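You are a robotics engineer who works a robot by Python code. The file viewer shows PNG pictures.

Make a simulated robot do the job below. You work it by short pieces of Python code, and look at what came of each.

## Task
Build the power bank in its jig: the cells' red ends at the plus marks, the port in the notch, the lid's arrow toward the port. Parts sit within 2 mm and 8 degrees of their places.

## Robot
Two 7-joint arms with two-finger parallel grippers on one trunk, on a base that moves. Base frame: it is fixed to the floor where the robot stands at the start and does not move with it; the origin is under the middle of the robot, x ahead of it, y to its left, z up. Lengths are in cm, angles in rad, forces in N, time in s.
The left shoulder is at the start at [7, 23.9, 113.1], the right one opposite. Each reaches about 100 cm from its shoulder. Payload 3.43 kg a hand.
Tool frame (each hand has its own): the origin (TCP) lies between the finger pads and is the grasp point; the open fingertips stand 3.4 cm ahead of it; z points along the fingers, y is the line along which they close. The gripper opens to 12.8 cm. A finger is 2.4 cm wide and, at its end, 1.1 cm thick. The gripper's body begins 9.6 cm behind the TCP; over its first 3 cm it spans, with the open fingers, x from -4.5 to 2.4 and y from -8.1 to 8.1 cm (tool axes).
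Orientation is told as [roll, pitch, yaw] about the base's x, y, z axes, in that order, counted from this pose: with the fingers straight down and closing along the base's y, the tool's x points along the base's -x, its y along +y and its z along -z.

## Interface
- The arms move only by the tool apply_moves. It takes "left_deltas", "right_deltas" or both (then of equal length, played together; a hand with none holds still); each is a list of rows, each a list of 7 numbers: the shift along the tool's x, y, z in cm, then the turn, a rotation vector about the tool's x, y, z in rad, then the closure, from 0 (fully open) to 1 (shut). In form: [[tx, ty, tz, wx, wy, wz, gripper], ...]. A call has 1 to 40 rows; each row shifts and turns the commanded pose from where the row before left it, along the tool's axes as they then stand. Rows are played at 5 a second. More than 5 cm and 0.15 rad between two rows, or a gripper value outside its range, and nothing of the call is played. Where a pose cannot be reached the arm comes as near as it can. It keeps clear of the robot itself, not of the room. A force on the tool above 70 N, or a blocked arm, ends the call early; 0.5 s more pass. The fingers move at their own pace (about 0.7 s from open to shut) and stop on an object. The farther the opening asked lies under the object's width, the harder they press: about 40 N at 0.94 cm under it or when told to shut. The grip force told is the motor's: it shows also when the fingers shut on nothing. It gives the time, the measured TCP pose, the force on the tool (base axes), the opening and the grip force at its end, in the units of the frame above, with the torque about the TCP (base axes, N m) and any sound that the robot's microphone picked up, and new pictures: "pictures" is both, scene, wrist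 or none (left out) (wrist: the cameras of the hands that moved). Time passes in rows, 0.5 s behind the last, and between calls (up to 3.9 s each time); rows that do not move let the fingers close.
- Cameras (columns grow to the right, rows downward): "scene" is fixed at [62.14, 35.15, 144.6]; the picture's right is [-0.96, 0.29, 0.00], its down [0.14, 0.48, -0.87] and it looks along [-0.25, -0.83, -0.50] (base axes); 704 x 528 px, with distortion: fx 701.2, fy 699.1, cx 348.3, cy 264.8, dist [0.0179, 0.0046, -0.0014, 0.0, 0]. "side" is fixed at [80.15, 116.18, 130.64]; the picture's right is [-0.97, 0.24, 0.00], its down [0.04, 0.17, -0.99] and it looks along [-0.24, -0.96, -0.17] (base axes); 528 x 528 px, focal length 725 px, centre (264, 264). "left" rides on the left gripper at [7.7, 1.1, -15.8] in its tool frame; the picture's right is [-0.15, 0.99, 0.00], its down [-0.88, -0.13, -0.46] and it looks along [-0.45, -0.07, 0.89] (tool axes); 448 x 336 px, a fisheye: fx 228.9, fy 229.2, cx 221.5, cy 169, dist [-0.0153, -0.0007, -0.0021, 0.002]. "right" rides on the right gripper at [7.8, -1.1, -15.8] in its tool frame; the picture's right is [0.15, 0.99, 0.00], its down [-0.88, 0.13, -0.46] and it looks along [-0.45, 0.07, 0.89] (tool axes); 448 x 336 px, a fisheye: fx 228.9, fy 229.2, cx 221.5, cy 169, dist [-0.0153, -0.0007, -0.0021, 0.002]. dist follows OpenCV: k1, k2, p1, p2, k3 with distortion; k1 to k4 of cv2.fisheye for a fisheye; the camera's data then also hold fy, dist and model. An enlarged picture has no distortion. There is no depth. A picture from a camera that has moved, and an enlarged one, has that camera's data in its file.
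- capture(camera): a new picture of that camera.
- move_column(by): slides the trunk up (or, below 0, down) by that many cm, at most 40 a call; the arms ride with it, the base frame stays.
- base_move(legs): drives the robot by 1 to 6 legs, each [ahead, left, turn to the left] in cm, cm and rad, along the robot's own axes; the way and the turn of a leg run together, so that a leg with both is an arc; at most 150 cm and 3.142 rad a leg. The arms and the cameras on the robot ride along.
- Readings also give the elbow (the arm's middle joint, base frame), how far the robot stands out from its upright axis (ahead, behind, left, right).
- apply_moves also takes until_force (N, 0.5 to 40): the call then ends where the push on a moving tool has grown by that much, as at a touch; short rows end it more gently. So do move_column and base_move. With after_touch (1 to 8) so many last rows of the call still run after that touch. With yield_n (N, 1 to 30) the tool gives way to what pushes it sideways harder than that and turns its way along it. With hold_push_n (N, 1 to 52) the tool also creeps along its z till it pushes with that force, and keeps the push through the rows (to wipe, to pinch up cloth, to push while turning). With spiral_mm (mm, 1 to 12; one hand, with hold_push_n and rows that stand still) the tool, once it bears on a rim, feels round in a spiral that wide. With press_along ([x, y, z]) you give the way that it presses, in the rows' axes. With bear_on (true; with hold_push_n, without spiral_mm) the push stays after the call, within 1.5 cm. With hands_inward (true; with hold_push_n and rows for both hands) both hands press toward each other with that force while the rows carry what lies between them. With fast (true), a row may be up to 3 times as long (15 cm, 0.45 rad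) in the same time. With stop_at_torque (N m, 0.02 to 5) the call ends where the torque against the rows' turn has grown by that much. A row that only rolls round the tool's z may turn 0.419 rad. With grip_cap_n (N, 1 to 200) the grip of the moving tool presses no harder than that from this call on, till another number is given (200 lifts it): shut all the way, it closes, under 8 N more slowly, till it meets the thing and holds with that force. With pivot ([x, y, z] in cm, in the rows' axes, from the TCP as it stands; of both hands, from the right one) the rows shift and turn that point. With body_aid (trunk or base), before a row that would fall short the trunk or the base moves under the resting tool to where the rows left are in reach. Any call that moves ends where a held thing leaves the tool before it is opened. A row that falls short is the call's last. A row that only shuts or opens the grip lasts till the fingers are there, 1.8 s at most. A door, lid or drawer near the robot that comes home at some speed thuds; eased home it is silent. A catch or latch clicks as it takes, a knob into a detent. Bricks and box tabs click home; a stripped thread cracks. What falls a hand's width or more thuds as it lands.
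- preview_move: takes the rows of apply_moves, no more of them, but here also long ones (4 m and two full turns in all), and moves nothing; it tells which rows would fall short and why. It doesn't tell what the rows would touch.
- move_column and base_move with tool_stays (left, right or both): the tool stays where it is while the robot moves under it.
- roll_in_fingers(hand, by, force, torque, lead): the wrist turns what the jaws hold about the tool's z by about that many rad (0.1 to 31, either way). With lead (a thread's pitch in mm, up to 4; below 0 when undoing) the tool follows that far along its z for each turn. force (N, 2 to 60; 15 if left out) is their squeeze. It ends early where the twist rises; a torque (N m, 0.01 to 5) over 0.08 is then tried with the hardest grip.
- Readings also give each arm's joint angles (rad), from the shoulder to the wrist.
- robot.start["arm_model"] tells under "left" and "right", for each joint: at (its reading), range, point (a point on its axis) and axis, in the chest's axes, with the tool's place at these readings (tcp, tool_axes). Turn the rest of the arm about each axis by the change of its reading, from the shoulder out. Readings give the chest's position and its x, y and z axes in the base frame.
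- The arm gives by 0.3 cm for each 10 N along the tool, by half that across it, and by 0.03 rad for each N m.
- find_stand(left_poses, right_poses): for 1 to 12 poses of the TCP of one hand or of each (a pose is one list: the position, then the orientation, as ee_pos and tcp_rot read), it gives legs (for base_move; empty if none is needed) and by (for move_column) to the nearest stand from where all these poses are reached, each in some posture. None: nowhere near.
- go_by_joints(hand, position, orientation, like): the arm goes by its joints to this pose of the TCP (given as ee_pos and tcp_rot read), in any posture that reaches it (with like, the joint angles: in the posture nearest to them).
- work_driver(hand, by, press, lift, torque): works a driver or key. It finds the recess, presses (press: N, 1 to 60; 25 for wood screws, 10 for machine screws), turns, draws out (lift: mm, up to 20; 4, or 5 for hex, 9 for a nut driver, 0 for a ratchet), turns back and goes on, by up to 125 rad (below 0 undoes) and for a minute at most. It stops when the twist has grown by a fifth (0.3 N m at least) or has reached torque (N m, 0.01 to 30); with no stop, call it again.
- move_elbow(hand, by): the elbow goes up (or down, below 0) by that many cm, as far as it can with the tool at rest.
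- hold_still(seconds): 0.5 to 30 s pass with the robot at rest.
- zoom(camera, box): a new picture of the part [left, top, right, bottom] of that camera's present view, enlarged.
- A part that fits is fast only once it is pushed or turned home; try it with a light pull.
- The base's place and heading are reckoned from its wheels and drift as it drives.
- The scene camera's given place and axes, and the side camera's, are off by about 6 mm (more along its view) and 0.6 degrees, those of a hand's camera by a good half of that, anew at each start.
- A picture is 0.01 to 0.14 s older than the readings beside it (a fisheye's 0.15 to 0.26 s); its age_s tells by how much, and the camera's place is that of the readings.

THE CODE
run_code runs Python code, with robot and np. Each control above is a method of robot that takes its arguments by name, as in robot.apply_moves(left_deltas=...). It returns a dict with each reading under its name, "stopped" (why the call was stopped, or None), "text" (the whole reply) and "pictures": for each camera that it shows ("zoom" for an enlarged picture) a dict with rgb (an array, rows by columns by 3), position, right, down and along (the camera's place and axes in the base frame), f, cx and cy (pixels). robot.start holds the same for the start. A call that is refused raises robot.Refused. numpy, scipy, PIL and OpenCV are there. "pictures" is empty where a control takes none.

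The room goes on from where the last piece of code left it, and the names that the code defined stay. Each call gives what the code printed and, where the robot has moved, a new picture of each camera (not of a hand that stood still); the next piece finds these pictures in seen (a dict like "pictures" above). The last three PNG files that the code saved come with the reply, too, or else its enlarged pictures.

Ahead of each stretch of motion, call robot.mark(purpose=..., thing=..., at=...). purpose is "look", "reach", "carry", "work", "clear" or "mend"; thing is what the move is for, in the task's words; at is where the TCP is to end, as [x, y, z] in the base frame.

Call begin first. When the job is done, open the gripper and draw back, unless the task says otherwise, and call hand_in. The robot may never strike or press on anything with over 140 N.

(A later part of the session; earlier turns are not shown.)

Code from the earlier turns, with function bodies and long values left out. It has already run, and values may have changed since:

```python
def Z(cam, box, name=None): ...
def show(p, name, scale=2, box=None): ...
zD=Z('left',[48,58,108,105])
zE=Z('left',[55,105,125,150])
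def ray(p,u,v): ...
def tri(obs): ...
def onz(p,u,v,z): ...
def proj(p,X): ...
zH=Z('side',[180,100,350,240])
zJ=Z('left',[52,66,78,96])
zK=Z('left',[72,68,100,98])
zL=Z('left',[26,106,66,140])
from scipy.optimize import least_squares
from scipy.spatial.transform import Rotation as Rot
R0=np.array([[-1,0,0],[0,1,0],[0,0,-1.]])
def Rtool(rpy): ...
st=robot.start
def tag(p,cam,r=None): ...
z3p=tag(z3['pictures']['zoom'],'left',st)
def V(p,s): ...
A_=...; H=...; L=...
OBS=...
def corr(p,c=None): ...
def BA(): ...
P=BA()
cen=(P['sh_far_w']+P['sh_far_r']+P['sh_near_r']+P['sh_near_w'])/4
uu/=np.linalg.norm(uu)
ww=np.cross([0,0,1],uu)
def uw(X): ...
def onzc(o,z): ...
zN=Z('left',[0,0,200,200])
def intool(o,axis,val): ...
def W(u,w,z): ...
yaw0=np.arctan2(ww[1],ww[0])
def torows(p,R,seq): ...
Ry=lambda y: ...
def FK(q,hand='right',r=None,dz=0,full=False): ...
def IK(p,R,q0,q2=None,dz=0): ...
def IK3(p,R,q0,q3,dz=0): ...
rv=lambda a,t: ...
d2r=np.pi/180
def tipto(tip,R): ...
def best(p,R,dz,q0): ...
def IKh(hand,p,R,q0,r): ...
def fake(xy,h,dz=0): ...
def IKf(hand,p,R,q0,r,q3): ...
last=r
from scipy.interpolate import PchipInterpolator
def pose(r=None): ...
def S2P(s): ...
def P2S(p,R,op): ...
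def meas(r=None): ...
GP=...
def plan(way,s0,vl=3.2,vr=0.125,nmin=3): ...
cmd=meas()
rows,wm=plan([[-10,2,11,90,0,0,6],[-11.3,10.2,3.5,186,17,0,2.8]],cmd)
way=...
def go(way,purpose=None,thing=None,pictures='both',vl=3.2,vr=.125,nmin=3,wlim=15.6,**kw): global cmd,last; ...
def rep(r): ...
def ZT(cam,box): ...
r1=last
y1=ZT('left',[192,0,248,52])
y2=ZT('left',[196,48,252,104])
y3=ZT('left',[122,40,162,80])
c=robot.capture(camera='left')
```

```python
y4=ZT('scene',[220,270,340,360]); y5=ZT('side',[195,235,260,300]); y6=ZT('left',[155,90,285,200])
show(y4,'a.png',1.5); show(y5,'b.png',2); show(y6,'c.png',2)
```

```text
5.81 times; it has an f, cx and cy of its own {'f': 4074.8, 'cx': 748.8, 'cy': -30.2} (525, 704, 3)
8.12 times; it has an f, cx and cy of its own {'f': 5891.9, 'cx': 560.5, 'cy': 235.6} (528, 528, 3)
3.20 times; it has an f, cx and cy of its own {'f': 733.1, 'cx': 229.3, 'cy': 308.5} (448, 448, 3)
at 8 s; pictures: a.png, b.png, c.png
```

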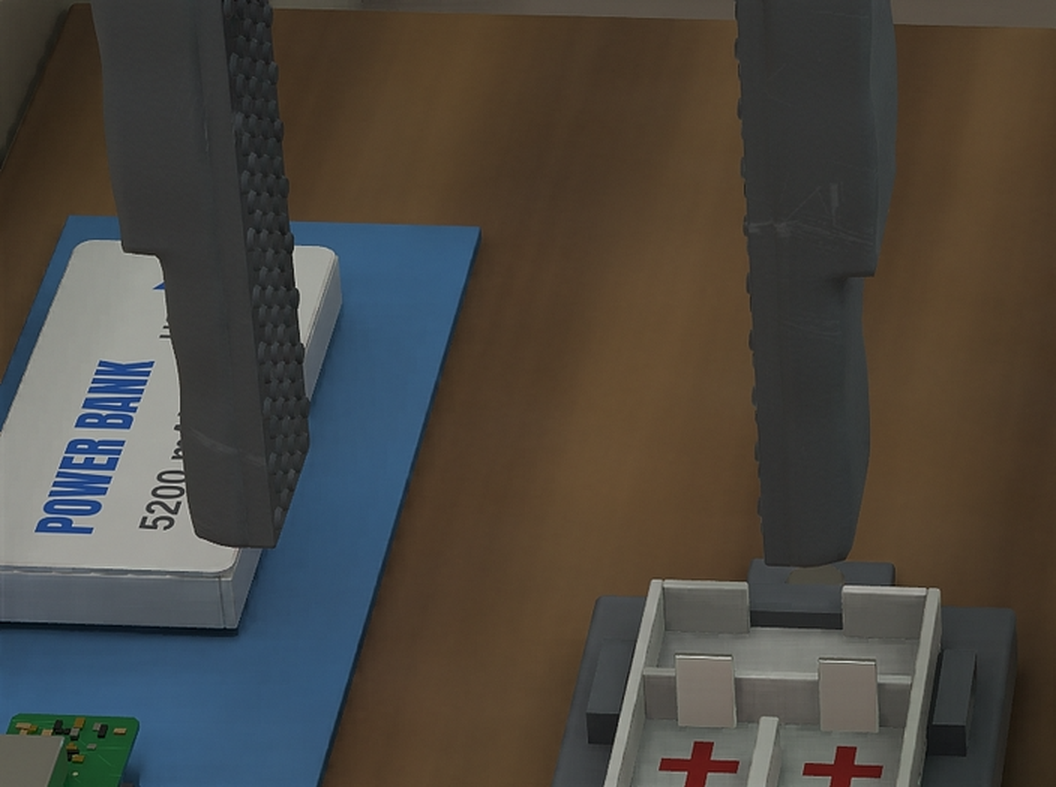

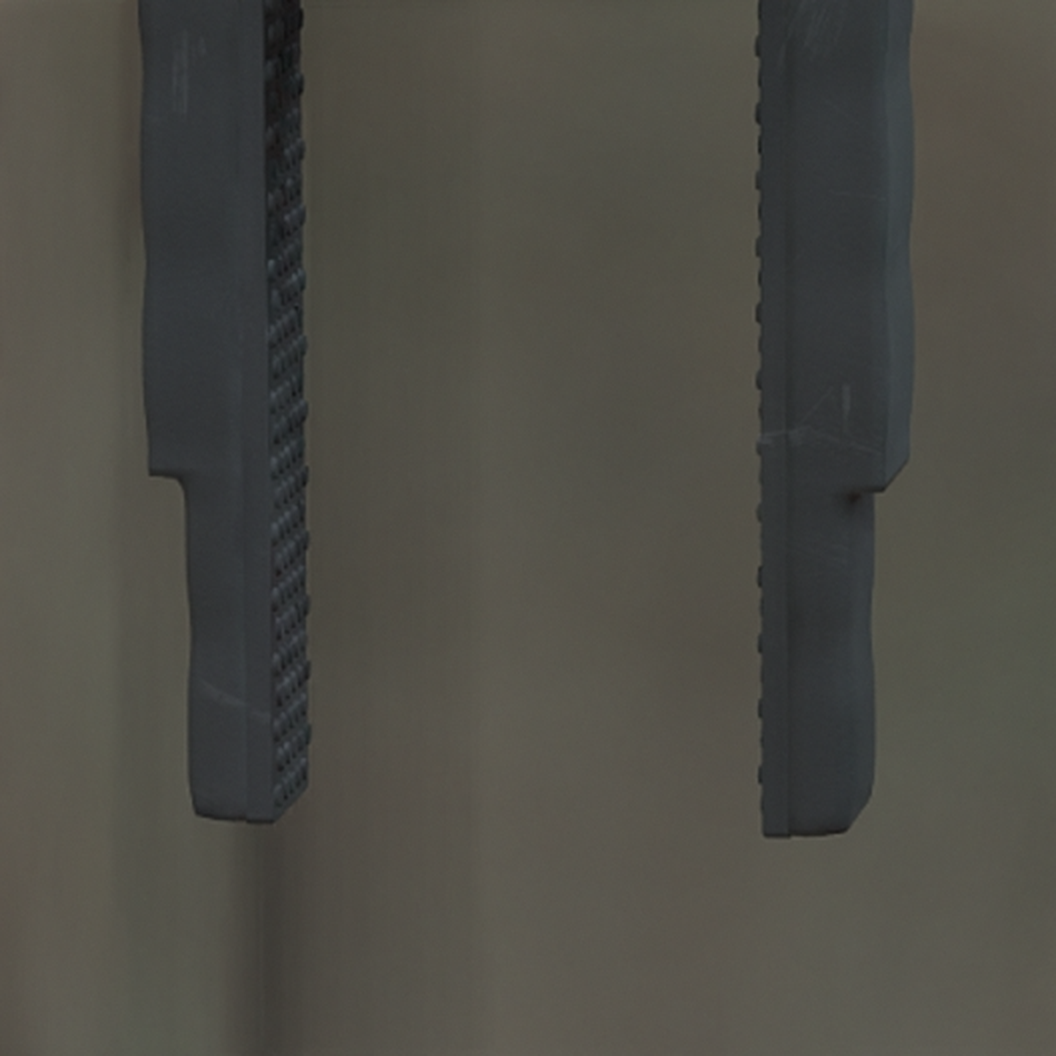

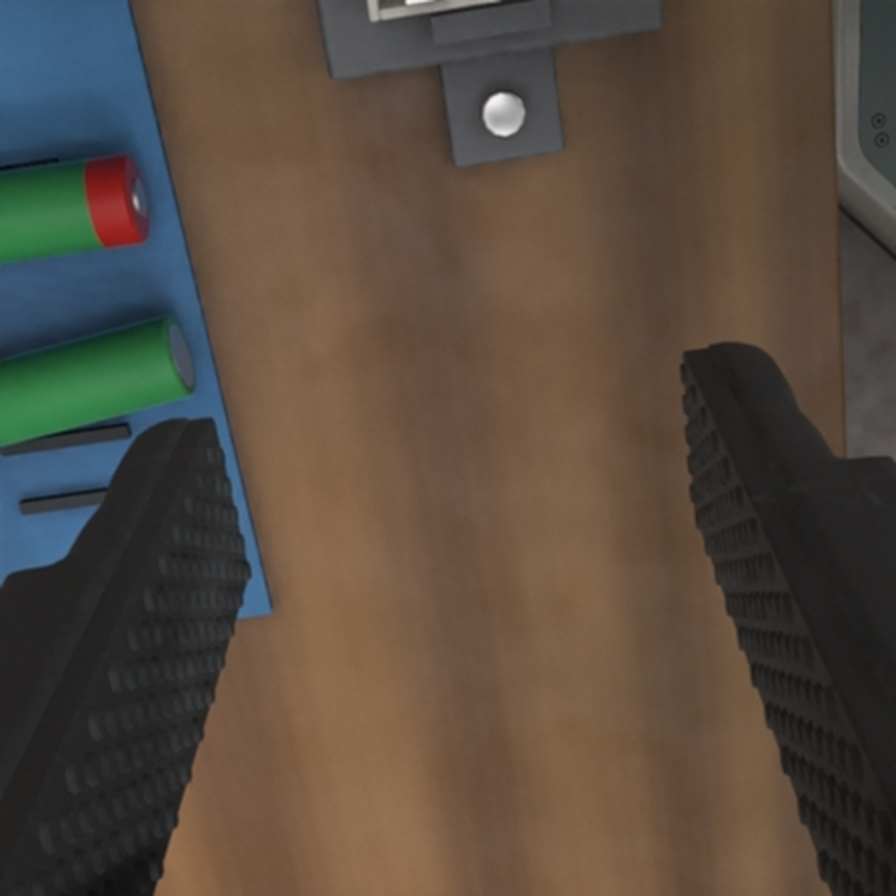

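```python
Y1,Y2,Y3,Y4,Y5,Y6=V(y1,2),V(y2,2),V(y3,2),V(y4,1.5),V(y5,2),V(y6,2)
def add(d):
    for k,v in d.items(): OBS.setdefault(k,[]).extend(v if isinstance(v,list) else [v])
add({'sh_far_w':[Y1(146,230),Y4(650,579)],'sh_far_r':[Y1(615,139),Y4(941,588)],'notch_w':[Y1(303,200),Y4(748,582)],'notch_r':[Y1(455,170),Y4(843,586)],
'plus_w':Y1(335,656),'plus_r':Y1(541.5,618),'pw_top_w':[Y1(267,524),Y4(676,654)],'pw_top_r':[Y1(355,510),Y4(733,655)],'pr_top_w':[Y1(487,485),Y4(819,658)],'pr_top_r':[Y1(575,470),Y4(877,660)],
'rib_far':Y1(436,611),'rib_near':Y2(455,379),'sh_near_w':Y2(230,553),'sh_near_r':Y2(718,473),'mw_top_w':Y2(304,514),'mw_top_r':Y2(399,499),'mr_top_w':Y2(542,475),'mr_top_r':Y2(637,460),
'screw_n':Y2(503,743),'port1':Y3(326,603),'port2':Y3(487,575),'port3':Y3(267,413),'port4':Y3(432,384),'c1_plus':Y6(139,201),'c2_minus':Y6(181,355),
'ind1':[Y3(513,712),A_(474,499)],'ind2':[Y3(592,700),A_(558,501)],'ind3':[Y3(489,622),A_(488,451)],'ind4':[Y3(568,609),A_(572,453)],
'dot1':[Y3(478,399),A_(575,370)],'dot2':[Y3(581,528),A_(611,447)],'dot3':[Y3(607,615),A_(596,495)],'dot4':[Y3(612,659),A_(581,519)],'smd':[Y3(490,238),A_(656,291)],
'mat_far_r':Y4(481,226)})
for k in('bd_near_w','bd_near_r','bd_far_r','jig_near_r','jig_near_w','jig_far_r','pr_bot_r','pr_bot_w','pw_bot_r','pw_bot_w','lid_nw_bot'): OBS.pop(k)
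for k in OBS: OBS[k]=[o for o in OBS[k] if o[0]['cam']!='right']
def camR(p): 
    U,_,Vt=np.linalg.svd(np.c_[p['right'],p['down'],p['along']]); return U@Vt
MR=y1['Rt'].T@camR(y1); Mp=y1['Rt'].T@(y1['position']-y1['pt']); print(Mp, zD['Rt'].T@(zD['position']-zD['pt']))
STOPS={}
def newstop(name,p,op):
    R=camR(p)@MR.T; STOPS[name]=dict(R=R,p=p['position']-R@Mp,op=op,d=np.zeros(6))
newstop(0,zD,12.81); newstop(1,y1,6.11)
for p in(zD,zE,zJ,zK,zL,z3p,zN): p['stop']=0
for p in(y1,y2,y3,y6): p['stop']=1
TIPS=[(1,-1,-1,Y4(276,548)),(1,1,-1,Y4(309,440)),(1,-1,1,Y4(763,565)),(1,-1,-1,Y5(275,824)),(1,-1,1,Y5(762,837)),(1,1,-1,Y6(214,418)),(1,-1,-1,Y6(248,567)),(1,1,1,Y6(683,351)),(1,-1,1,Y6(693,505)),
(0,-1,1,H(251,881)),(0,-1,-1,H(160,823)),(0,1,-1,H(246,822))]
FB={c:(np.array(st['pictures'][c]['position'],float),camR(st['pictures'][c])) for c in('scene','side')}
par=dict(scene=np.zeros(6),side=np.zeros(6),left=np.zeros(6),tip=np.array([1.15,0.]))
rvm=lambda v:Rot.from_rotvec(v).as_matrix()
def toolpose(k): s=STOPS[k]; return s['p']+s['d'][:3],rvm(s['d'][3:])@s['R']
def campose(p):
    c=p['cam']
    if c=='left':
        t,R=toolpose(p['stop']); return t+R@(Mp+par[c][:3]),R@rvm(par[c][3:])@MR
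    return FB[c][0]+par[c][:3],rvm(par[c][3:])@FB[c][1]
def corr(p):
    o,R=campose(p); q=dict(p); q['position']=o; q['right'],q['down'],q['along']=R.T; return q
def tric(obs): return tri([(corr(p),u,v) for p,u,v in obs])
def BA(verbose=True):
    names=[n for n in OBS if len(OBS[n])>1]; X0=np.array([tric(OBS[n])[0] for n in names]); ks=list(STOPS); n0=20+6*len(ks)
    def setp(x):
        par['scene'],par['side'],par['left'],par['tip']=x[:6],x[6:12],x[12:18],x[18:20]
        for i,k in enumerate(ks): STOPS[k]['d']=x[20+6*i:26+6*i]
    lab=[]
    def res(x):
        setp(x); X=x[n0:].reshape(-1,3); cache={}
        r=[par['scene']/np.repeat([.8,.012],3),par['side']/np.repeat([1.2,.012],3),par['left']/np.repeat([.25,.004],3),(par['tip']-[1.15,0])/.1]
        for k in ks: r.append(STOPS[k]['d']/(np.array([.6,.6,.1,.003,.003,.01]) if k==0 else np.repeat([.07,.002],3)))
        def pr(o,Pt,s):
            p,u,v=o
            if id(p) not in cache: cache[id(p)]=corr(p)
            return (proj(cache[id(p)],Pt)-[u,v])/s
        lab.clear()
        for n,Pt in zip(names,X):
            for o in OBS[n]: r.append(pr(o,Pt,.8)); lab.append((n,o[0]['cam'],o[0].get('stop')))
        for k,sx,sy,o in TIPS:
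            t,R=toolpose(k); r.append(pr(o,t+R@[sx*par['tip'][0],sy*(STOPS[k]['op']/2+par['tip'][1]),3.4],1.3)); lab.append(('tip',k,sx,sy,o[0]['cam']))
        return np.concatenate(r)
    x0=np.r_[par['scene'],par['side'],par['left'],par['tip'],np.concatenate([STOPS[k]['d'] for k in ks]),X0.ravel()]
    s=least_squares(res,x0,loss='soft_l1',f_scale=2,x_scale='jac',max_nfev=25); res(s.x)
    if verbose:
        for k in par: print(k,par[k][:3],np.degrees(par[k][3:]))
        for k in ks: print('stop',k,STOPS[k]['d'][:3],np.degrees(STOPS[k]['d'][3:]))
    e=s.fun[n0:].reshape(-1,2); print('rms',np.sqrt(np.mean(e**2)),[(lab[i],e[i].round(1)) for i in np.argsort(-np.linalg.norm(e,axis=1))[:4]])
    return dict(zip(names,s.x[n0:].reshape(-1,3)))
def shellframe():
    c=(P['sh_far_w']+P['sh_far_r']+P['sh_near_r']+P['sh_near_w'])/4
    u=(P['sh_far_w']+P['sh_far_r']-P['sh_near_r']-P['sh_near_w']); u[2]=0; u/=np.linalg.norm(u); return c,u,np.cross([0,0,1],u)
def reframe():
    global cen,uu,ww,yaw0,cmd
    p,R,g=S2P(cmd); cen,uu,ww=shellframe(); yaw0=np.arctan2(ww[1],ww[0]); cmd=P2S(p,R,cmd[6]); print('frame',cen,np.degrees(yaw0))
P=BA(); reframe()
for n,X in P.items(): print(n.ljust(12),uw(X))
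for n,o in [('part',Y1(217,512)),('part',Y1(219,531)),('part',Y1(623,437)),('inner far',Y1(170,249)),('inner far',Y1(596,163)),('inner near',Y2(250,527)),('inner near',Y2(694,455))]: print(n,uw(onzc(o,cen[2])))
for n,o in [('plate',Y1(311,522)),('plate',Y1(531,483)),('plate',Y2(351,501)),('plate',Y2(590,462))]: print(n,uw(onzc(o,cen[2]+.475)))
```

```text
[  7.725   1.293 -16.037] [  7.793   1.271 -15.751]
scene [0.164 0.746 0.334] [-0.141 -0.508 -0.195]
side [-0.36  -0.558 -0.677] [ 0.204  0.158 -0.069]
left [-0.659 -0.289  0.822] [-0.096 -0.074 -0.049]
tip [1.28  0.057] []
stop 0 [0.01  0.196 0.058] [-0.048  0.404  0.059]
stop 1 [-0.152 -0.231 -0.01 ] [0.006 0.024 0.04 ]
rms 0.845535270896468 [(('tip', 1, 1, 1, 'left'), array([-1. , -5.8])), (('tip', 1, 1, -1, 'left'), array([-1. , -5.6])), (('tip', 1, 1, -1, 'scene'), array([ 1.2, -4.2])), (('tip', 1, -1, 1, 'left'), array([0.7, 4.1]))]
frame [ 46.726 -36.411  88.291] -20.66664812362953
sh_far_w     [ 4.788  2.282 -0.005]
sh_far_r     [ 4.784 -2.282  0.002]
sh_near_r    [-4.784 -2.288  0.022]
sh_near_w    [-4.788  2.288 -0.02 ]
plus_w       [ 1.197  1.118 -0.883]
plus_r       [ 1.202 -1.098 -0.884]
screw_n      [-7.091 -0.007 -1.612]
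notch_r      [ 4.787 -0.742 -0.011]
notch_w      [4.779 0.756 0.001]
pr_top_r     [ 2.208 -1.549  0.485]
pr_top_w     [ 2.218 -0.662  0.475]
pw_top_r     [2.21  0.661 0.48 ]
pw_top_w     [2.229 1.548 0.459]
mr_top_r     [-4.529 -1.541  0.467]
mr_top_w     [-4.526 -0.664  0.452]
mw_top_r     [-4.535  0.661  0.458]
mw_top_w     [-4.533  1.548  0.444]
rib_far      [ 1.326 -0.003 -0.018]
rib_near     [-3.633 -0.008 -0.034]
port1        [-0.696 12.17  -0.339]
port2        [-0.697 10.802 -0.329]
port3        [ 0.67  12.176 -0.343]
port4        [ 0.666 10.801 -0.328]
tab_far_r    [25.624 -6.933 -2.213]
tab_far_w    [26.034 16.374 -2.328]
mat_near_r   [-17.889   7.264  -2.122]
mat_near_w   [-18.004  14.66   -2.034]
mat_far_r    [17.867  7.21  -1.923]
lid_nr_bot   [ 5.456  9.166 -1.782]
arrow_tip    [14.452 11.479 -0.571]
arrow_w      [13.505 12.106 -0.582]
arrow_r      [13.484 10.803 -0.593]
c1_plus      [-7.533  7.726 -1.051]
c2_minus     [-10.94    7.699  -1.101]
ind1         [-1.69  11.008 -0.59 ]
ind2         [-1.701 10.302 -0.569]
ind3         [-1.016 11.028 -0.62 ]
ind4         [-1.02  10.324 -0.603]
dot1         [ 0.574 10.682 -0.973]
dot2         [-0.444 10.152 -0.982]
dot3         [-1.096 10.139 -0.98 ]
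dot4         [-1.42  10.198 -0.98 ]
smd          [ 1.626 10.2   -0.911]
part [2.476 2.053 0.   ]
part [2.317 2.064 0.   ]
part [ 2.475 -2.081  0.   ]
inner far [4.604 2.094 0.   ]
inner far [ 4.633 -2.083  0.   ]
inner near [-4.591  2.073  0.   ]
inner near [-4.598 -2.095  0.   ]
plate [2.179 1.116 0.475]
plate [ 2.167 -1.097  0.475]
plate [-4.477  1.092  0.475]
plate [-4.48  -1.114  0.475]
at 8 s; pictures: none, as the robot has not moved
```

```python
print(r1['left_ee_pos'],r1['left_tcp_rot'])
for p in(r1['pictures']['left'],seen['left'],y1,y2,y6,c['pictures']['left']): print(p['position'],p['along'],p['right'],y1['Rt'].T@(p['position']-y1['pt']))
print(c.keys()); print(FK(r1['left_joint angles'],'left',r1)[0], FK(st['left_joint angles'],'left',st)[0],st['left_ee_pos'])
print(r1['text'])
y7=ZT('left',[160,130,205,175]); y8=ZT('left',[240,120,285,165])
gam=lambda p,g=.55:(255*(p['rgb']/255.)**g).astype(np.uint8)
show(gam(y7),'a.png',2); show(gam(y8),'b.png',2); show(gam(zH),'c.png',8,(70,380,190,450))
```

```text
[51.47, -27.8, 103.3] [-0.001, -0.002, 1.206]
[ 47.48 -34.58 119.32] [ 0.223  0.398 -0.89 ] [-0.872  0.49   0.001] [  7.725   1.293 -16.037]
[ 47.48 -34.58 119.32] [ 0.223  0.398 -0.89 ] [-0.872  0.49   0.001] [  7.725   1.293 -16.037]
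[ 47.48 -34.58 119.32] [ 0.223  0.398 -0.89 ] [-0.872  0.49   0.001] [  7.725   1.293 -16.037]
[ 47.48 -34.58 119.32] [ 0.223  0.398 -0.89 ] [-0.872  0.49   0.001] [  7.725   1.293 -16.037]
[ 47.48 -34.58 119.32] [ 0.223  0.398 -0.89 ] [-0.872  0.49   0.001] [  7.725   1.293 -16.037]
[ 47.48 -34.58 119.32] [ 0.223  0.398 -0.89 ] [-0.872  0.49   0.001] [  7.725   1.293 -16.037]
dict_keys(['stopped', 'text', 'taken', 'pictures'])
[ 51.147 -27.501 103.564] [ 57.03   -2.661 119.738] [57.67, -2.88, 119.58]
time: 7.9
left_ee_pos: [51.47, -27.8, 103.3]
left_tcp_rot: [-0.001, -0.002, 1.206]
left_force: [0.5, 0.1, 0.2]
left_ft_torque: [0.04, -0.05, -0.03]
left_gripper_width: 6.11
left_grip_force: 0.0
left_joint angles: [2.293, 0.201, -2.04, 1.93, -0.948, 1.121, -0.122]
left_elbow: [56.0, 3.18, 140.09]
right_ee_pos: [21.62, -66.61, 116.31]
right_tcp_rot: [0.0, -0.001, 0.001]
right_force: [-0.6, 0.3, 0.6]
right_ft_torque: [0.04, 0.01, 0.02]
right_gripper_width: 12.81
right_grip_force: 0.1
right_joint angles: [2.047, -0.257, 1.246, 2.047, 0.956, 1.717, 0.824]
right_elbow: [41.87, -40.16, 133.07]
left joints allow a turn about the tool's z of: [3.142, -3.665]
trunk travel left (down, up): [-61.0, 33.0]
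robot x, y, heading: [7.54, -8.16, -0.405]
stands out: [54.7, 29.9, 37.0, 56.1]
chest position: [7.88, -8.5, 113.04]
chest axes: [[0.9194, -0.3933, -0.0039], [0.3933, 0.9194, 0.0005], [0.0033, -0.002, 1.0]]
7.30 times; it has an f, cx and cy of its own {'f': 1671.3, 'cx': 516.7, 'cy': 348.6} (448, 448, 3)
7.30 times; it has an f, cx and cy of its own {'f': 1671.3, 'cx': -86.4, 'cy': 425.2} (448, 448, 3)
at 8 s; pictures: a.png, b.png, c.png
```

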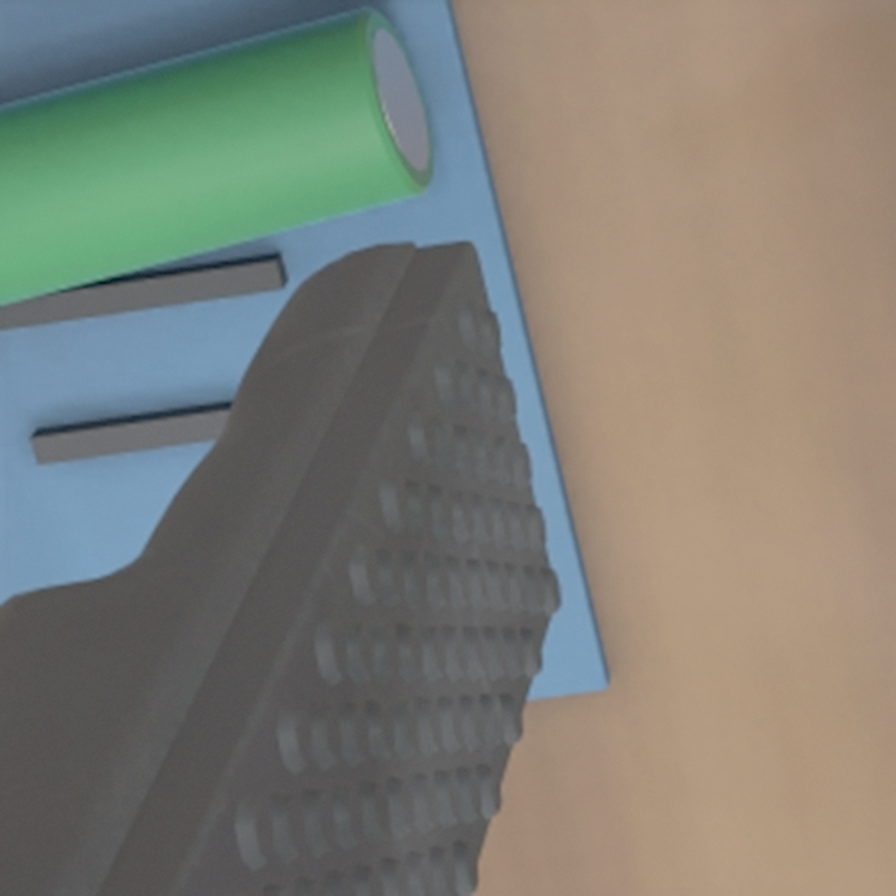

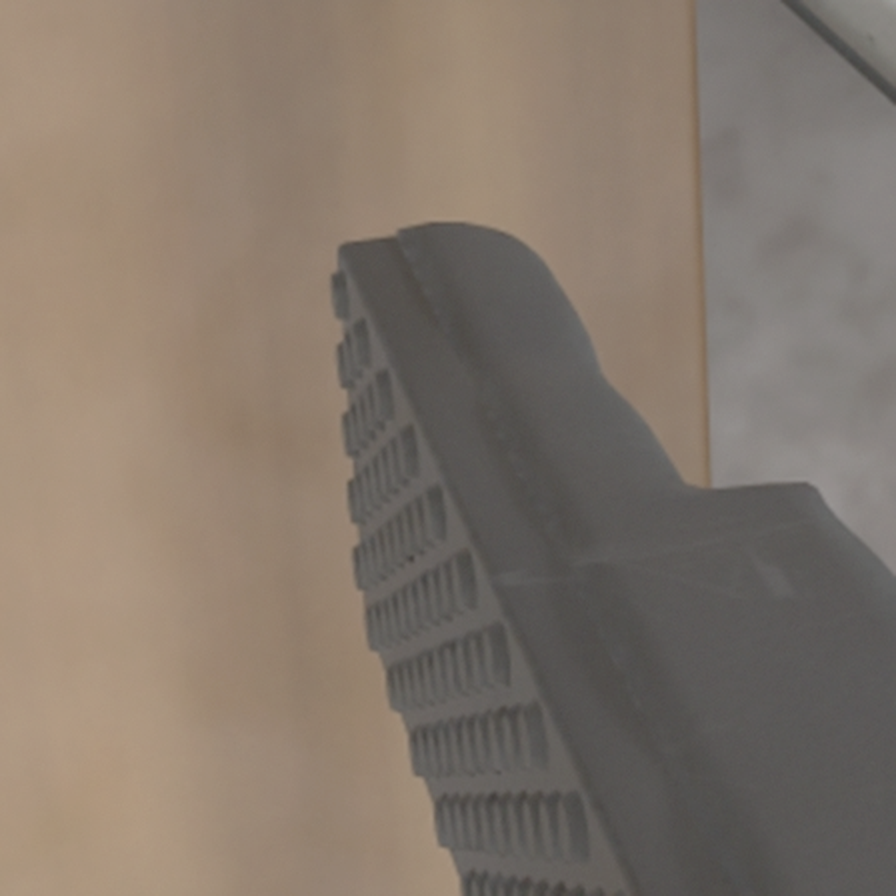

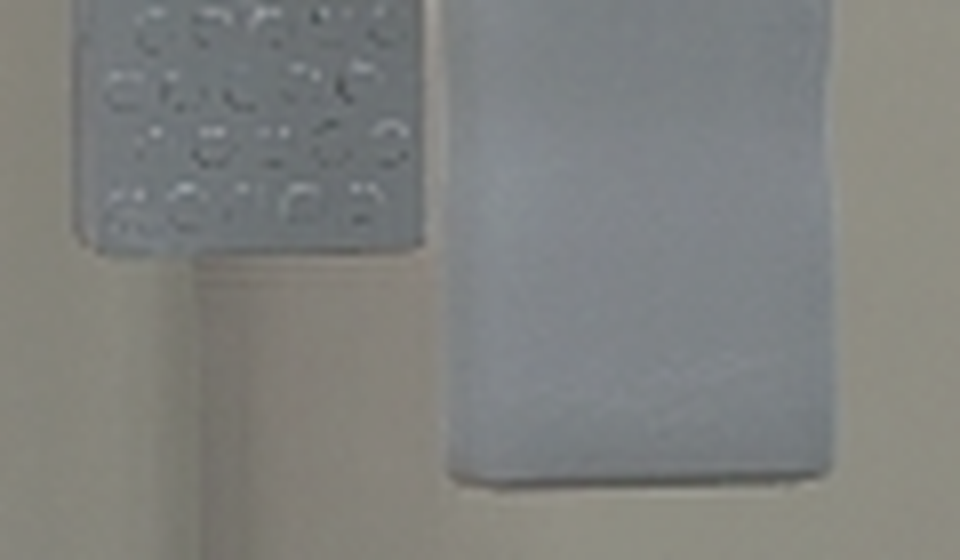

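```python
Y7,Y8=V(y7,2),V(y8,2); y7['stop']=y8['stop']=1
y9=ZT('left',[122,92,186,156]); y9['stop']=1
y10=ZT('left',[106,0,152,36]); y10['stop']=1
Mp=np.array([7.72,1.13,-15.8])
def newstop(name,r,p=None):
    p=p or r['pictures']['left']; Rc=camR(p)@MR.T; t,R=pose(r)
    Rm=Rot.from_matrix([Rc,R]).mean().as_matrix()
    STOPS[name]=dict(R=Rm,p=(p['position']-Rm@Mp+t)/2,op=r['left_gripper_width'],d=np.zeros(6))
MR=Rot.from_matrix([y1['Rt'].T@camR(y1),zD['Rt'].T@camR(zD)]).mean().as_matrix()
newstop(0,st); newstop(1,r1)
TIPS=[(1,-1,-1,Y4(276,548)),(1,-1,1,Y4(763,565)),(1,-1,-1,Y5(275,824)),(1,-1,1,Y5(762,837)),(1,1,-1,Y7(472,241)),(1,1,1,Y8(339,245)),
(0,-1,1,H(252,880)),(0,-1,-1,H(161,823)),(0,1,-1,H(245,822))]
P=BA(); reframe()
r=go([[-10.8,5.5,7,150,12,0,4],[-11.3,10.4,2.2,186.5,17,0,2.8]],'reach','cell'); r2=r; newstop(2,r)
```

```text
5.92 times; it has an f, cx and cy of its own {'f': 1356.2, 'cx': 660.5, 'cy': 517.8} (448, 448, 3)
5.36 times; it has an f, cx and cy of its own {'f': 1227.7, 'cx': 886.6, 'cy': 1291.4} (448, 448, 3)
scene [0.1   0.822 0.519] [-0.092 -0.6   -0.173]
side [-0.353 -0.354 -0.163] [ 0.326  0.092 -0.056]
left [-0.588 -0.051  0.619] [ 0.007  0.046 -0.049]
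tip [1.177 0.066] []
stop 0 [-0.003  0.16   0.029] [0.007 0.012 0.102]
stop 1 [ 0.    -0.007 -0.018] [-0.023  0.013 -0.005]
rms 0.5381416259862479 [(('sh_far_w', 'left', 0), array([0.8, 2.7])), (('tab_far_r', 'left', 0), array([ 0.3, -2.4])), (('sh_far_w', 'scene', None), array([2. , 0.1])), (('ind2', 'left', 1), array([ 1.9, -0.5]))]
frame [ 46.783 -36.279  88.401] -20.667826490330043
t 11.7 stopped None 
cmd  [-11.3  10.4   2.2 186.5  17.    0.    2.8] 
meas [-11.103  10.412   2.399 186.355  17.074  -0.057   2.8  ] 
F [0.0, -0.4, -0.3] T [-0.01, -0.04, -0.02] grip 0.2 elbow [-37.701  -2.959  48.769] q [2.217, 0.138, -2.241, 1.993, -1.464, 0.894, 1.85]
  > left joints allow a turn about the tool's z of: [4.712, -1.222]
at 12 s; pictures: scene, left, side, 042_zoom.png, 043_zoom.png
```

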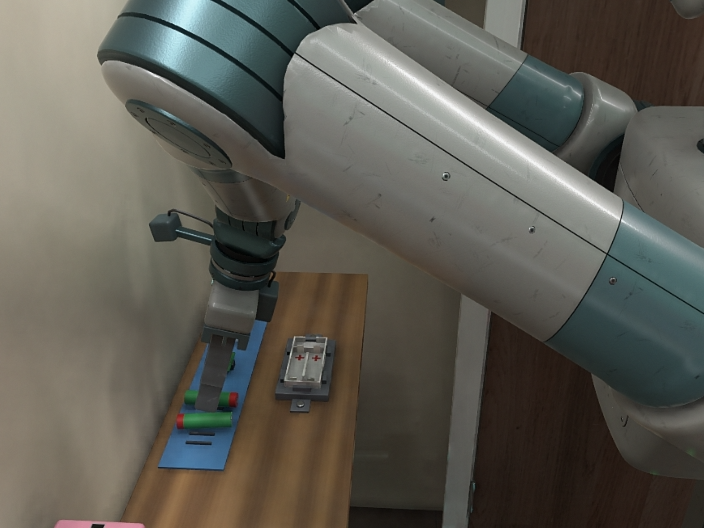

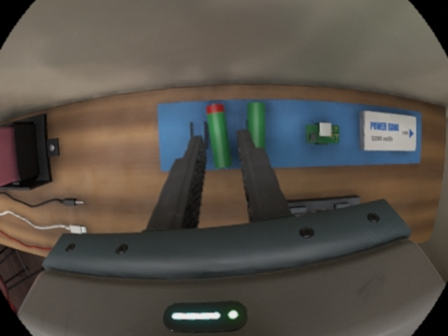

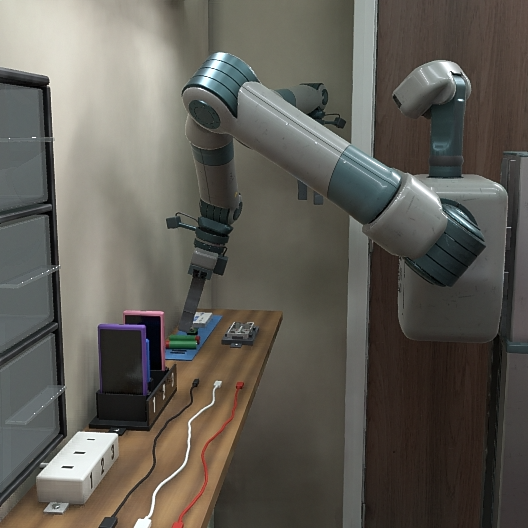

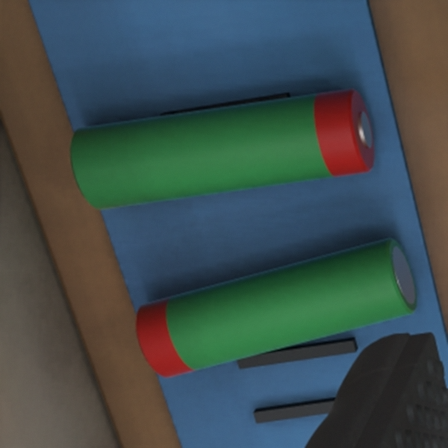

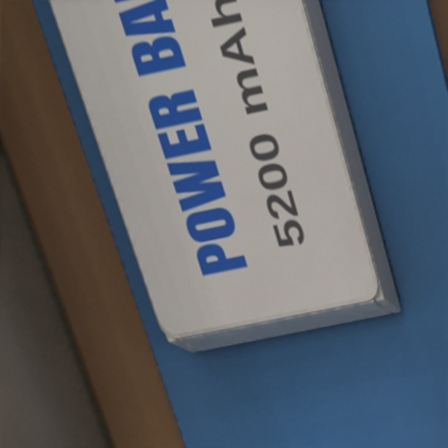

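```python
def ZT(cam,box):
    p=robot.zoom(camera=cam,box=[int(round(b)) for b in box])['pictures']['zoom']; tag(p,cam,last); p['stop']=list(STOPS)[-1]; return p
x1=ZT('left',[186,94,272,176]); x2=ZT('left',[302,112,346,156]); x3=ZT('left',[356,104,424,166])
show(gam(x1,.7),'a.png',2); show(x2,'b.png',2); show(x3,'c.png',2)
```

```text
at 12 s; pictures: a.png, b.png, c.png
```

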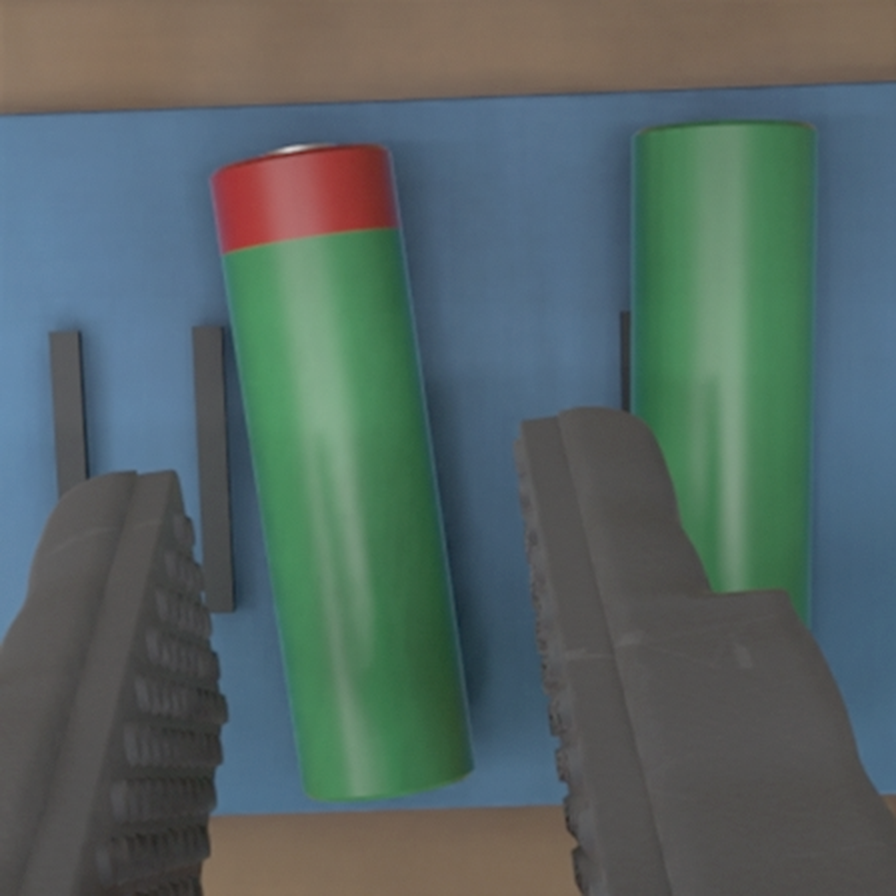

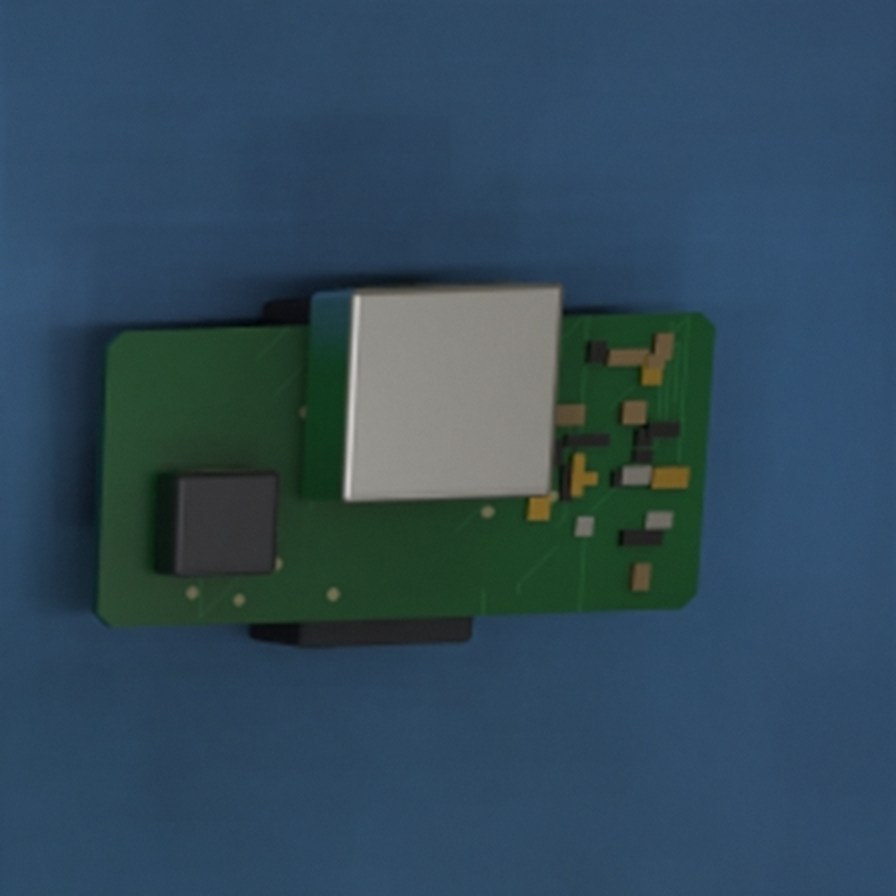

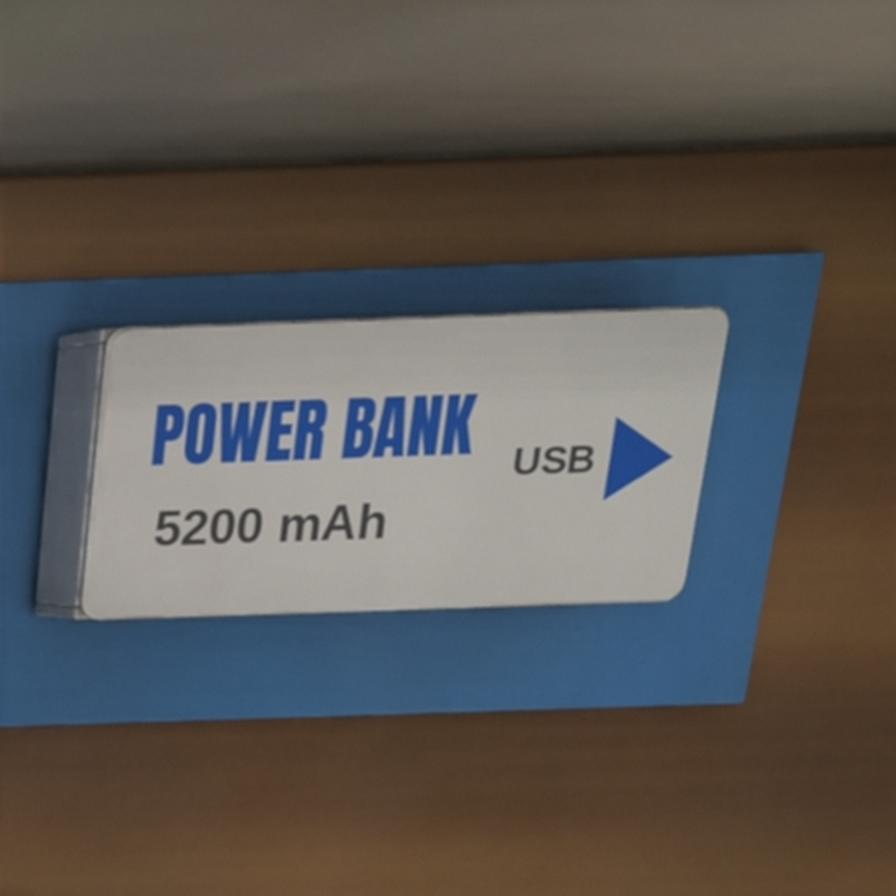

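```python
x4=ZT('scene',[160,375,260,450]); x5=ZT('side',[160,312,210,362]); x6=ZT('left',[150,94,235,179])
show(gam(x4,.7),'a.png',1.5); show(gam(x5,.7),'b.png',2); show(gam(x6,.7),'c.png',2)
```

```text
at 12 s; pictures: a.png, b.png, c.png
```

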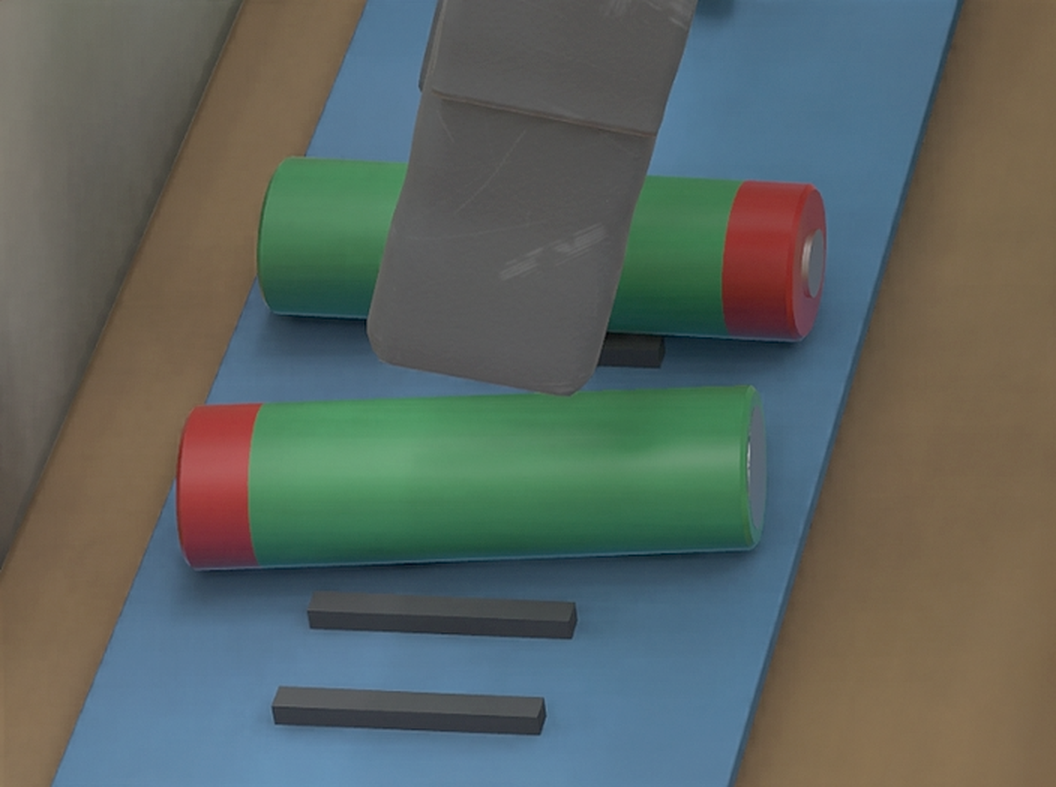

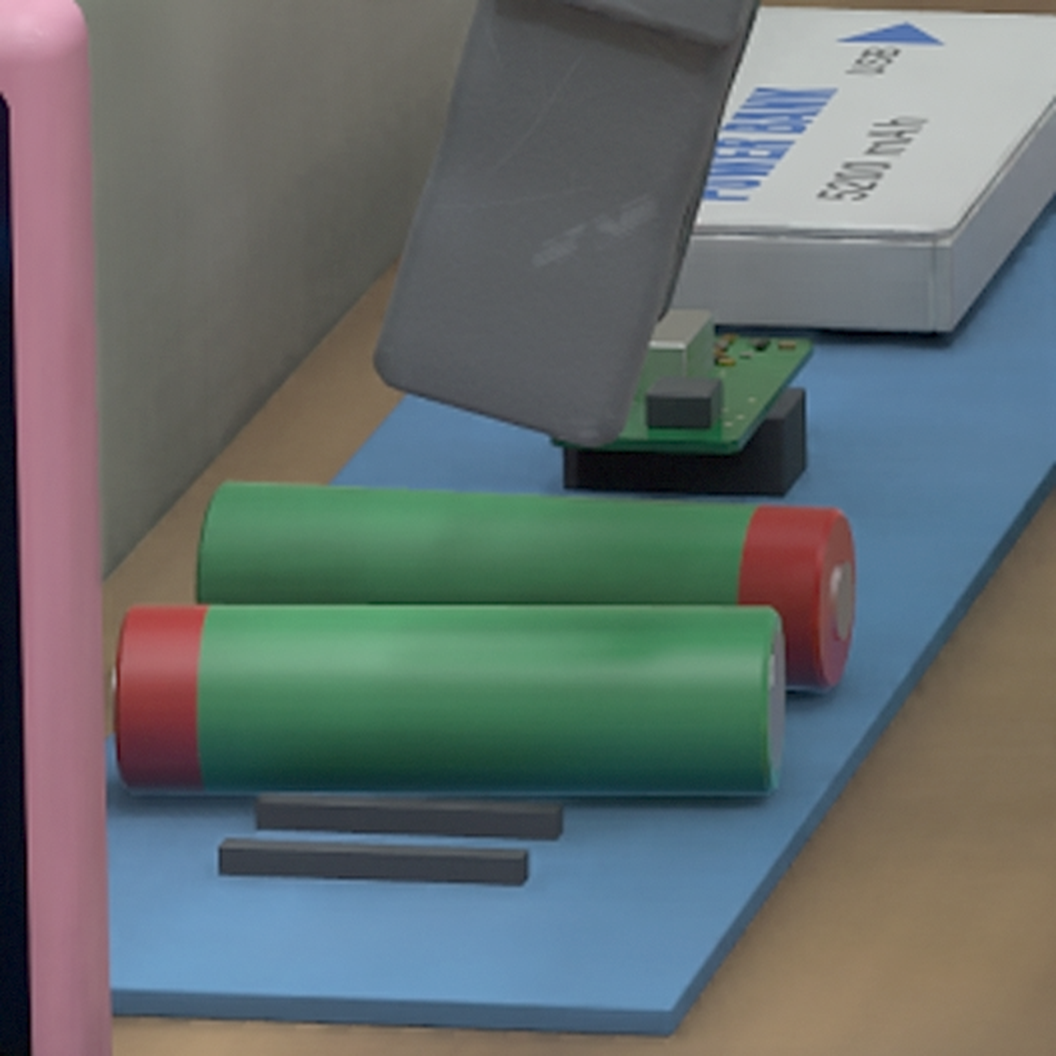

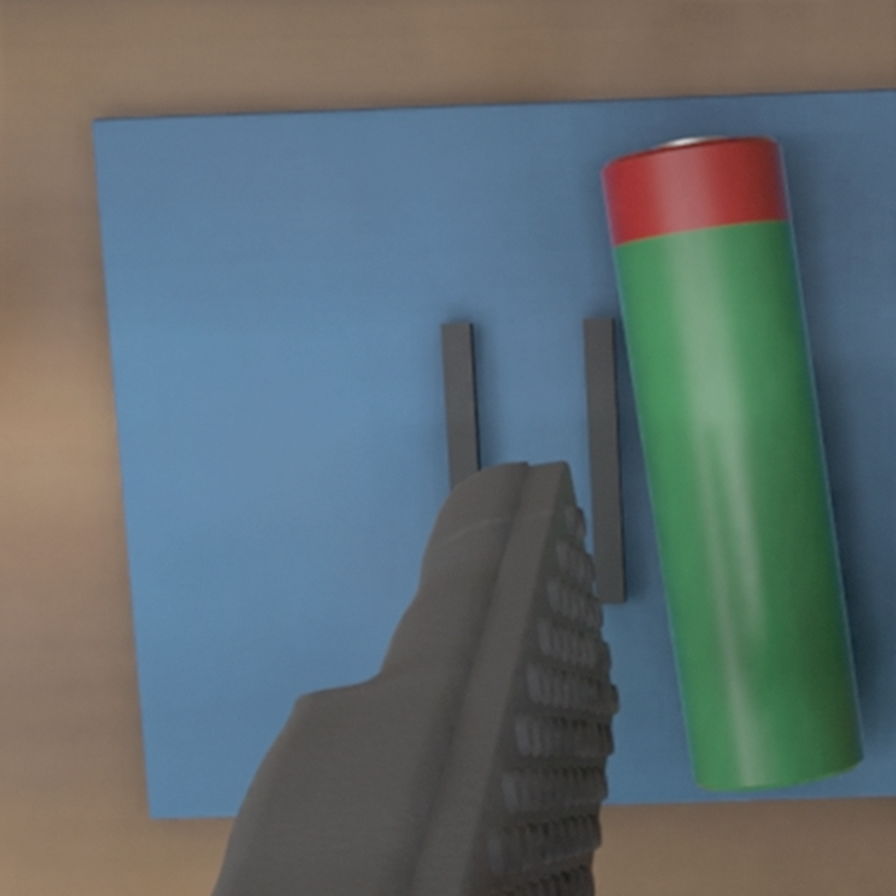

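```python
X1,X2,X3,X4,X5,X6,Y9,Y10=V(x1,2),V(x2,2),V(x3,2),V(x4,1.5),V(x5,2),V(x6,2),V(y9,1),V(y10,1)
add({'port1':X2(353,288),'port2':X2(344,502),'port3':X2(565,283),'port4':X2(550,497),'ind1':X2(279,470),'ind2':X2(276,575),
'dot1':X2(487,511),'dot2':X2(333,594),'dot3':X2(239,600),'dot4':X2(192,593),'smd':X2(643,577),
'arrow_tip':[X3(673,456),X5(906,22)],'arrow_w':[X3(617,417),X5(836,41)],'arrow_r':[X3(603,500),X5(947,45)],'mat_far_r':X3(745,702),'mat_far_w':[X3(824,252),Y4(69,215)],
'mat_near_w':X6(93,120),'mat_near_r':[X6(150,819),X5(672,1011)],
'rc1':[X1(49,332),X4(272,706),X5(218,847),Y9(256,422.5)],'rb1':[X1(192,327),X4(307,611),X5(255,800),Y9(240,368.5)],'rb2':[X1(207,612),X4(572,620),X5(558,810),Y9(356,352)],'rc2':[X4(541,716),X5(524,858)],
'P_bot':[X3(151,466),Y10(248,267.5),Y4(93,534),L(673,560)],'P_top':[X3(155,405),Y10(203,277),Y4(34,531),L(664,516)]})
OBS['ind3']=[Y3(489,622),A_(488,451),X2(279,470)]; OBS['ind4']=[Y3(568,609),A_(572,453),X2(276,575)]
OBS['ind1']=[Y3(513,712),A_(474,499),X2(173,472)]; OBS['ind2']=[Y3(594,700),A_(558,501),X2(171,577)]
for k in('tab_far_r','tab_far_w'): OBS.pop(k)
P=BA(); reframe()
def vis(k): t,R=toolpose(k); return P2S(t,R,STOPS[k]['op'])
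print('cmd',cmd,'\nvis',vis(2))
t,R=toolpose(2)
for p,s in((x4,1.5),(x5,2)): print('tip edge mid',(proj(corr(p),t+R@[0,-2.4,3.35])+.5)*s-.5)
def closest(o,a,e):
    O,d=ray(corr(o[0]),o[1],o[2]); n=np.cross(d,e); n/=np.linalg.norm(n); return abs((O-a)@n)
def fitcyl(sil,c0,e0,rfix=None):
    b1=np.cross([0,0,1.],e0); b1/=np.linalg.norm(b1); b2=np.cross(e0,b1)
    def un(x): e=e0+x[2]*b1+x[3]*b2; return c0+x[0]*b1+x[1]*b2,e/np.linalg.norm(e),rfix or x[4]
    s=least_squares(lambda x:[closest(o,*un(x)[:2])-un(x)[2] for o in sil],[0,0,0,0,.92]); print('cyl res',s.fun); return un(s.x)
def along(o,a,e,rad):
    # axial place where the pixel's ray meets the cylinder of this radius first
    O,d=ray(corr(o[0]),o[1],o[2]); m=O-a; mp=m-(m@e)*e; dp=d-(d@e)*e
    Aq,Bq,Cq=dp@dp,2*mp@dp,mp@mp-rad**2; tt=(-Bq-np.sqrt(max(0,Bq*Bq-4*Aq*Cq)))/(2*Aq); return (m+tt*d)@e
a2,e2,rad2=fitcyl([X1(223,255),X1(399,228),X1(302,770),X1(471,745),X4(263,403),X4(740,386),X4(260,567),X4(740,548),X5(208,605),X5(760,606),X5(205,789),X5(760,793),Y9(168,301),Y9(190,372),Y9(380,243),Y9(402,313)],W(-11.3,11,-1.08),np.cos(.113)*ww-np.sin(.113)*uu)
print('c2',uw(a2),e2@uu,e2[2],rad2)
print('minus',along(X1(388,795),a2,e2,.83),along(X4(757,466),a2,e2,0),along(X5(777,701),a2,e2,0),(P['c2_minus']-a2)@e2,'band',along(X1(310,237),a2,e2,rad2),along(X4(249,485),a2,e2,rad2),'nub',along(X1(298,145),a2,e2,0))
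a1,e1,rad1=fitcyl([X1(634,150),X1(815,145),X1(632,400),X1(807,600),X4(300,157),X4(742,180),X4(290,314),X4(730,335),X5(240,482),X5(757,505),Y9(100,124),Y9(315,95),Y9(110,207),Y9(331,176)],W(-7.45,11,-1.08),ww)
print('c1',uw(a1),e1@uu,e1[2],rad1)
print('nub',along(X4(816,263),a1,e1,0),along(X5(843,600),a1,e1,0),(P['c1_plus']-a1)@e1,'band',along(X4(723,258),a1,e1,rad1),along(Y9(317,137),a1,e1,rad1),'minus',along(X1(724,121),a1,e1,.83),along(X4(258,240),a1,e1,.83))
for n in('rb1','rb2','mat_near_r','mat_near_w','mat_far_r','mat_far_w','port1','port2','port3','port4','ind3','ind4','dot1','arrow_tip','arrow_w','arrow_r','P_bot'): print(n,uw(P[n]))
```

```text
scene [0.136 1.049 0.641] [-0.12  -0.655 -0.144]
side [-0.339  0.159 -0.241] [ 0.253  0.065 -0.002]
left [-0.536 -0.033  0.545] [ 0.049 -0.035 -0.059]
tip [1.177 0.079] []
stop 0 [0.056 0.273 0.042] [-0.006  0.024  0.14 ]
stop 1 [ 0.072 -0.013 -0.022] [-0.012 -0.031  0.01 ]
stop 2 [-0.073  0.002 -0.002] [-0.005  0.012 -0.017]
rms 2.053394264870202 [(('P_top', 'left', 0), array([ 5.7, 28. ])), (('P_bot', 'left', 0), array([ -4.5, -26.3])), (('ind1', 'left', 2), array([2.7, 1.1])), (('sh_far_w', 'left', 0), array([0.9, 2.6]))]
frame [ 46.865 -36.298  88.378] -20.634695902370673
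cmd [-11.283  10.322   2.223 186.467  17.     -0.01    2.8  ] 
vis [-11.091  10.189   2.474 186.26   17.071  -0.012   2.8  ]
tip edge mid [479.313 372.941]
tip edge mid [494.121 413.347]
cyl res [-0.019  0.024  0.003 -0.001  0.021  0.01   0.014  0.009 -0.001  0.023  0.014  0.02  -0.037  0.006 -0.043 -0.045]
c2 [-11.352  10.994  -1.072] -0.11471391657305999 0.004037061922321582 0.896601520795861
minus -3.280221787931599 -3.2963633662120486 -3.3075238993429 -3.288840535930358 band 2.2899128528033432 2.300072260990112 nub 3.2582141748775357
cyl res [-0.004 -0.016  0.006 -0.016  0.017  0.009  0.016 -0.007  0.004 -0.007  0.018 -0.008  0.002 -0.015]
c1 [-7.481 11.    -1.016] 0.017555124943945646 0.003342744507191939 0.902547021478972
nub -3.262653793832454 -3.2525156669693573 -3.2436256237875654 band -2.357474773099477 -2.364823610193514 minus 3.2159884060756654 3.2409020592020785
rb1 [-12.902  12.516  -1.724]
rb2 [-12.888   9.499  -1.715]
mat_near_r [-17.998   7.262  -2.058]
mat_near_w [-17.99   14.748  -2.061]
mat_far_r [17.991  7.268 -1.98 ]
mat_far_w [17.921 14.72  -1.92 ]
port1 [-0.684 12.221 -0.329]
port2 [-0.689 10.837 -0.315]
port3 [ 0.692 12.22  -0.33 ]
port4 [ 0.676 10.832 -0.312]
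ind3 [-1.01  11.059 -0.602]
ind4 [-1.011 10.355 -0.587]
dot1 [ 0.582 10.718 -0.962]
arrow_tip [14.548 11.537 -0.592]
arrow_w [13.593 12.167 -0.602]
arrow_r [13.581 10.867 -0.611]
P_bot [ 6.342 11.672 -0.583]
at 12 s; pictures: none, as the robot has not moved
```

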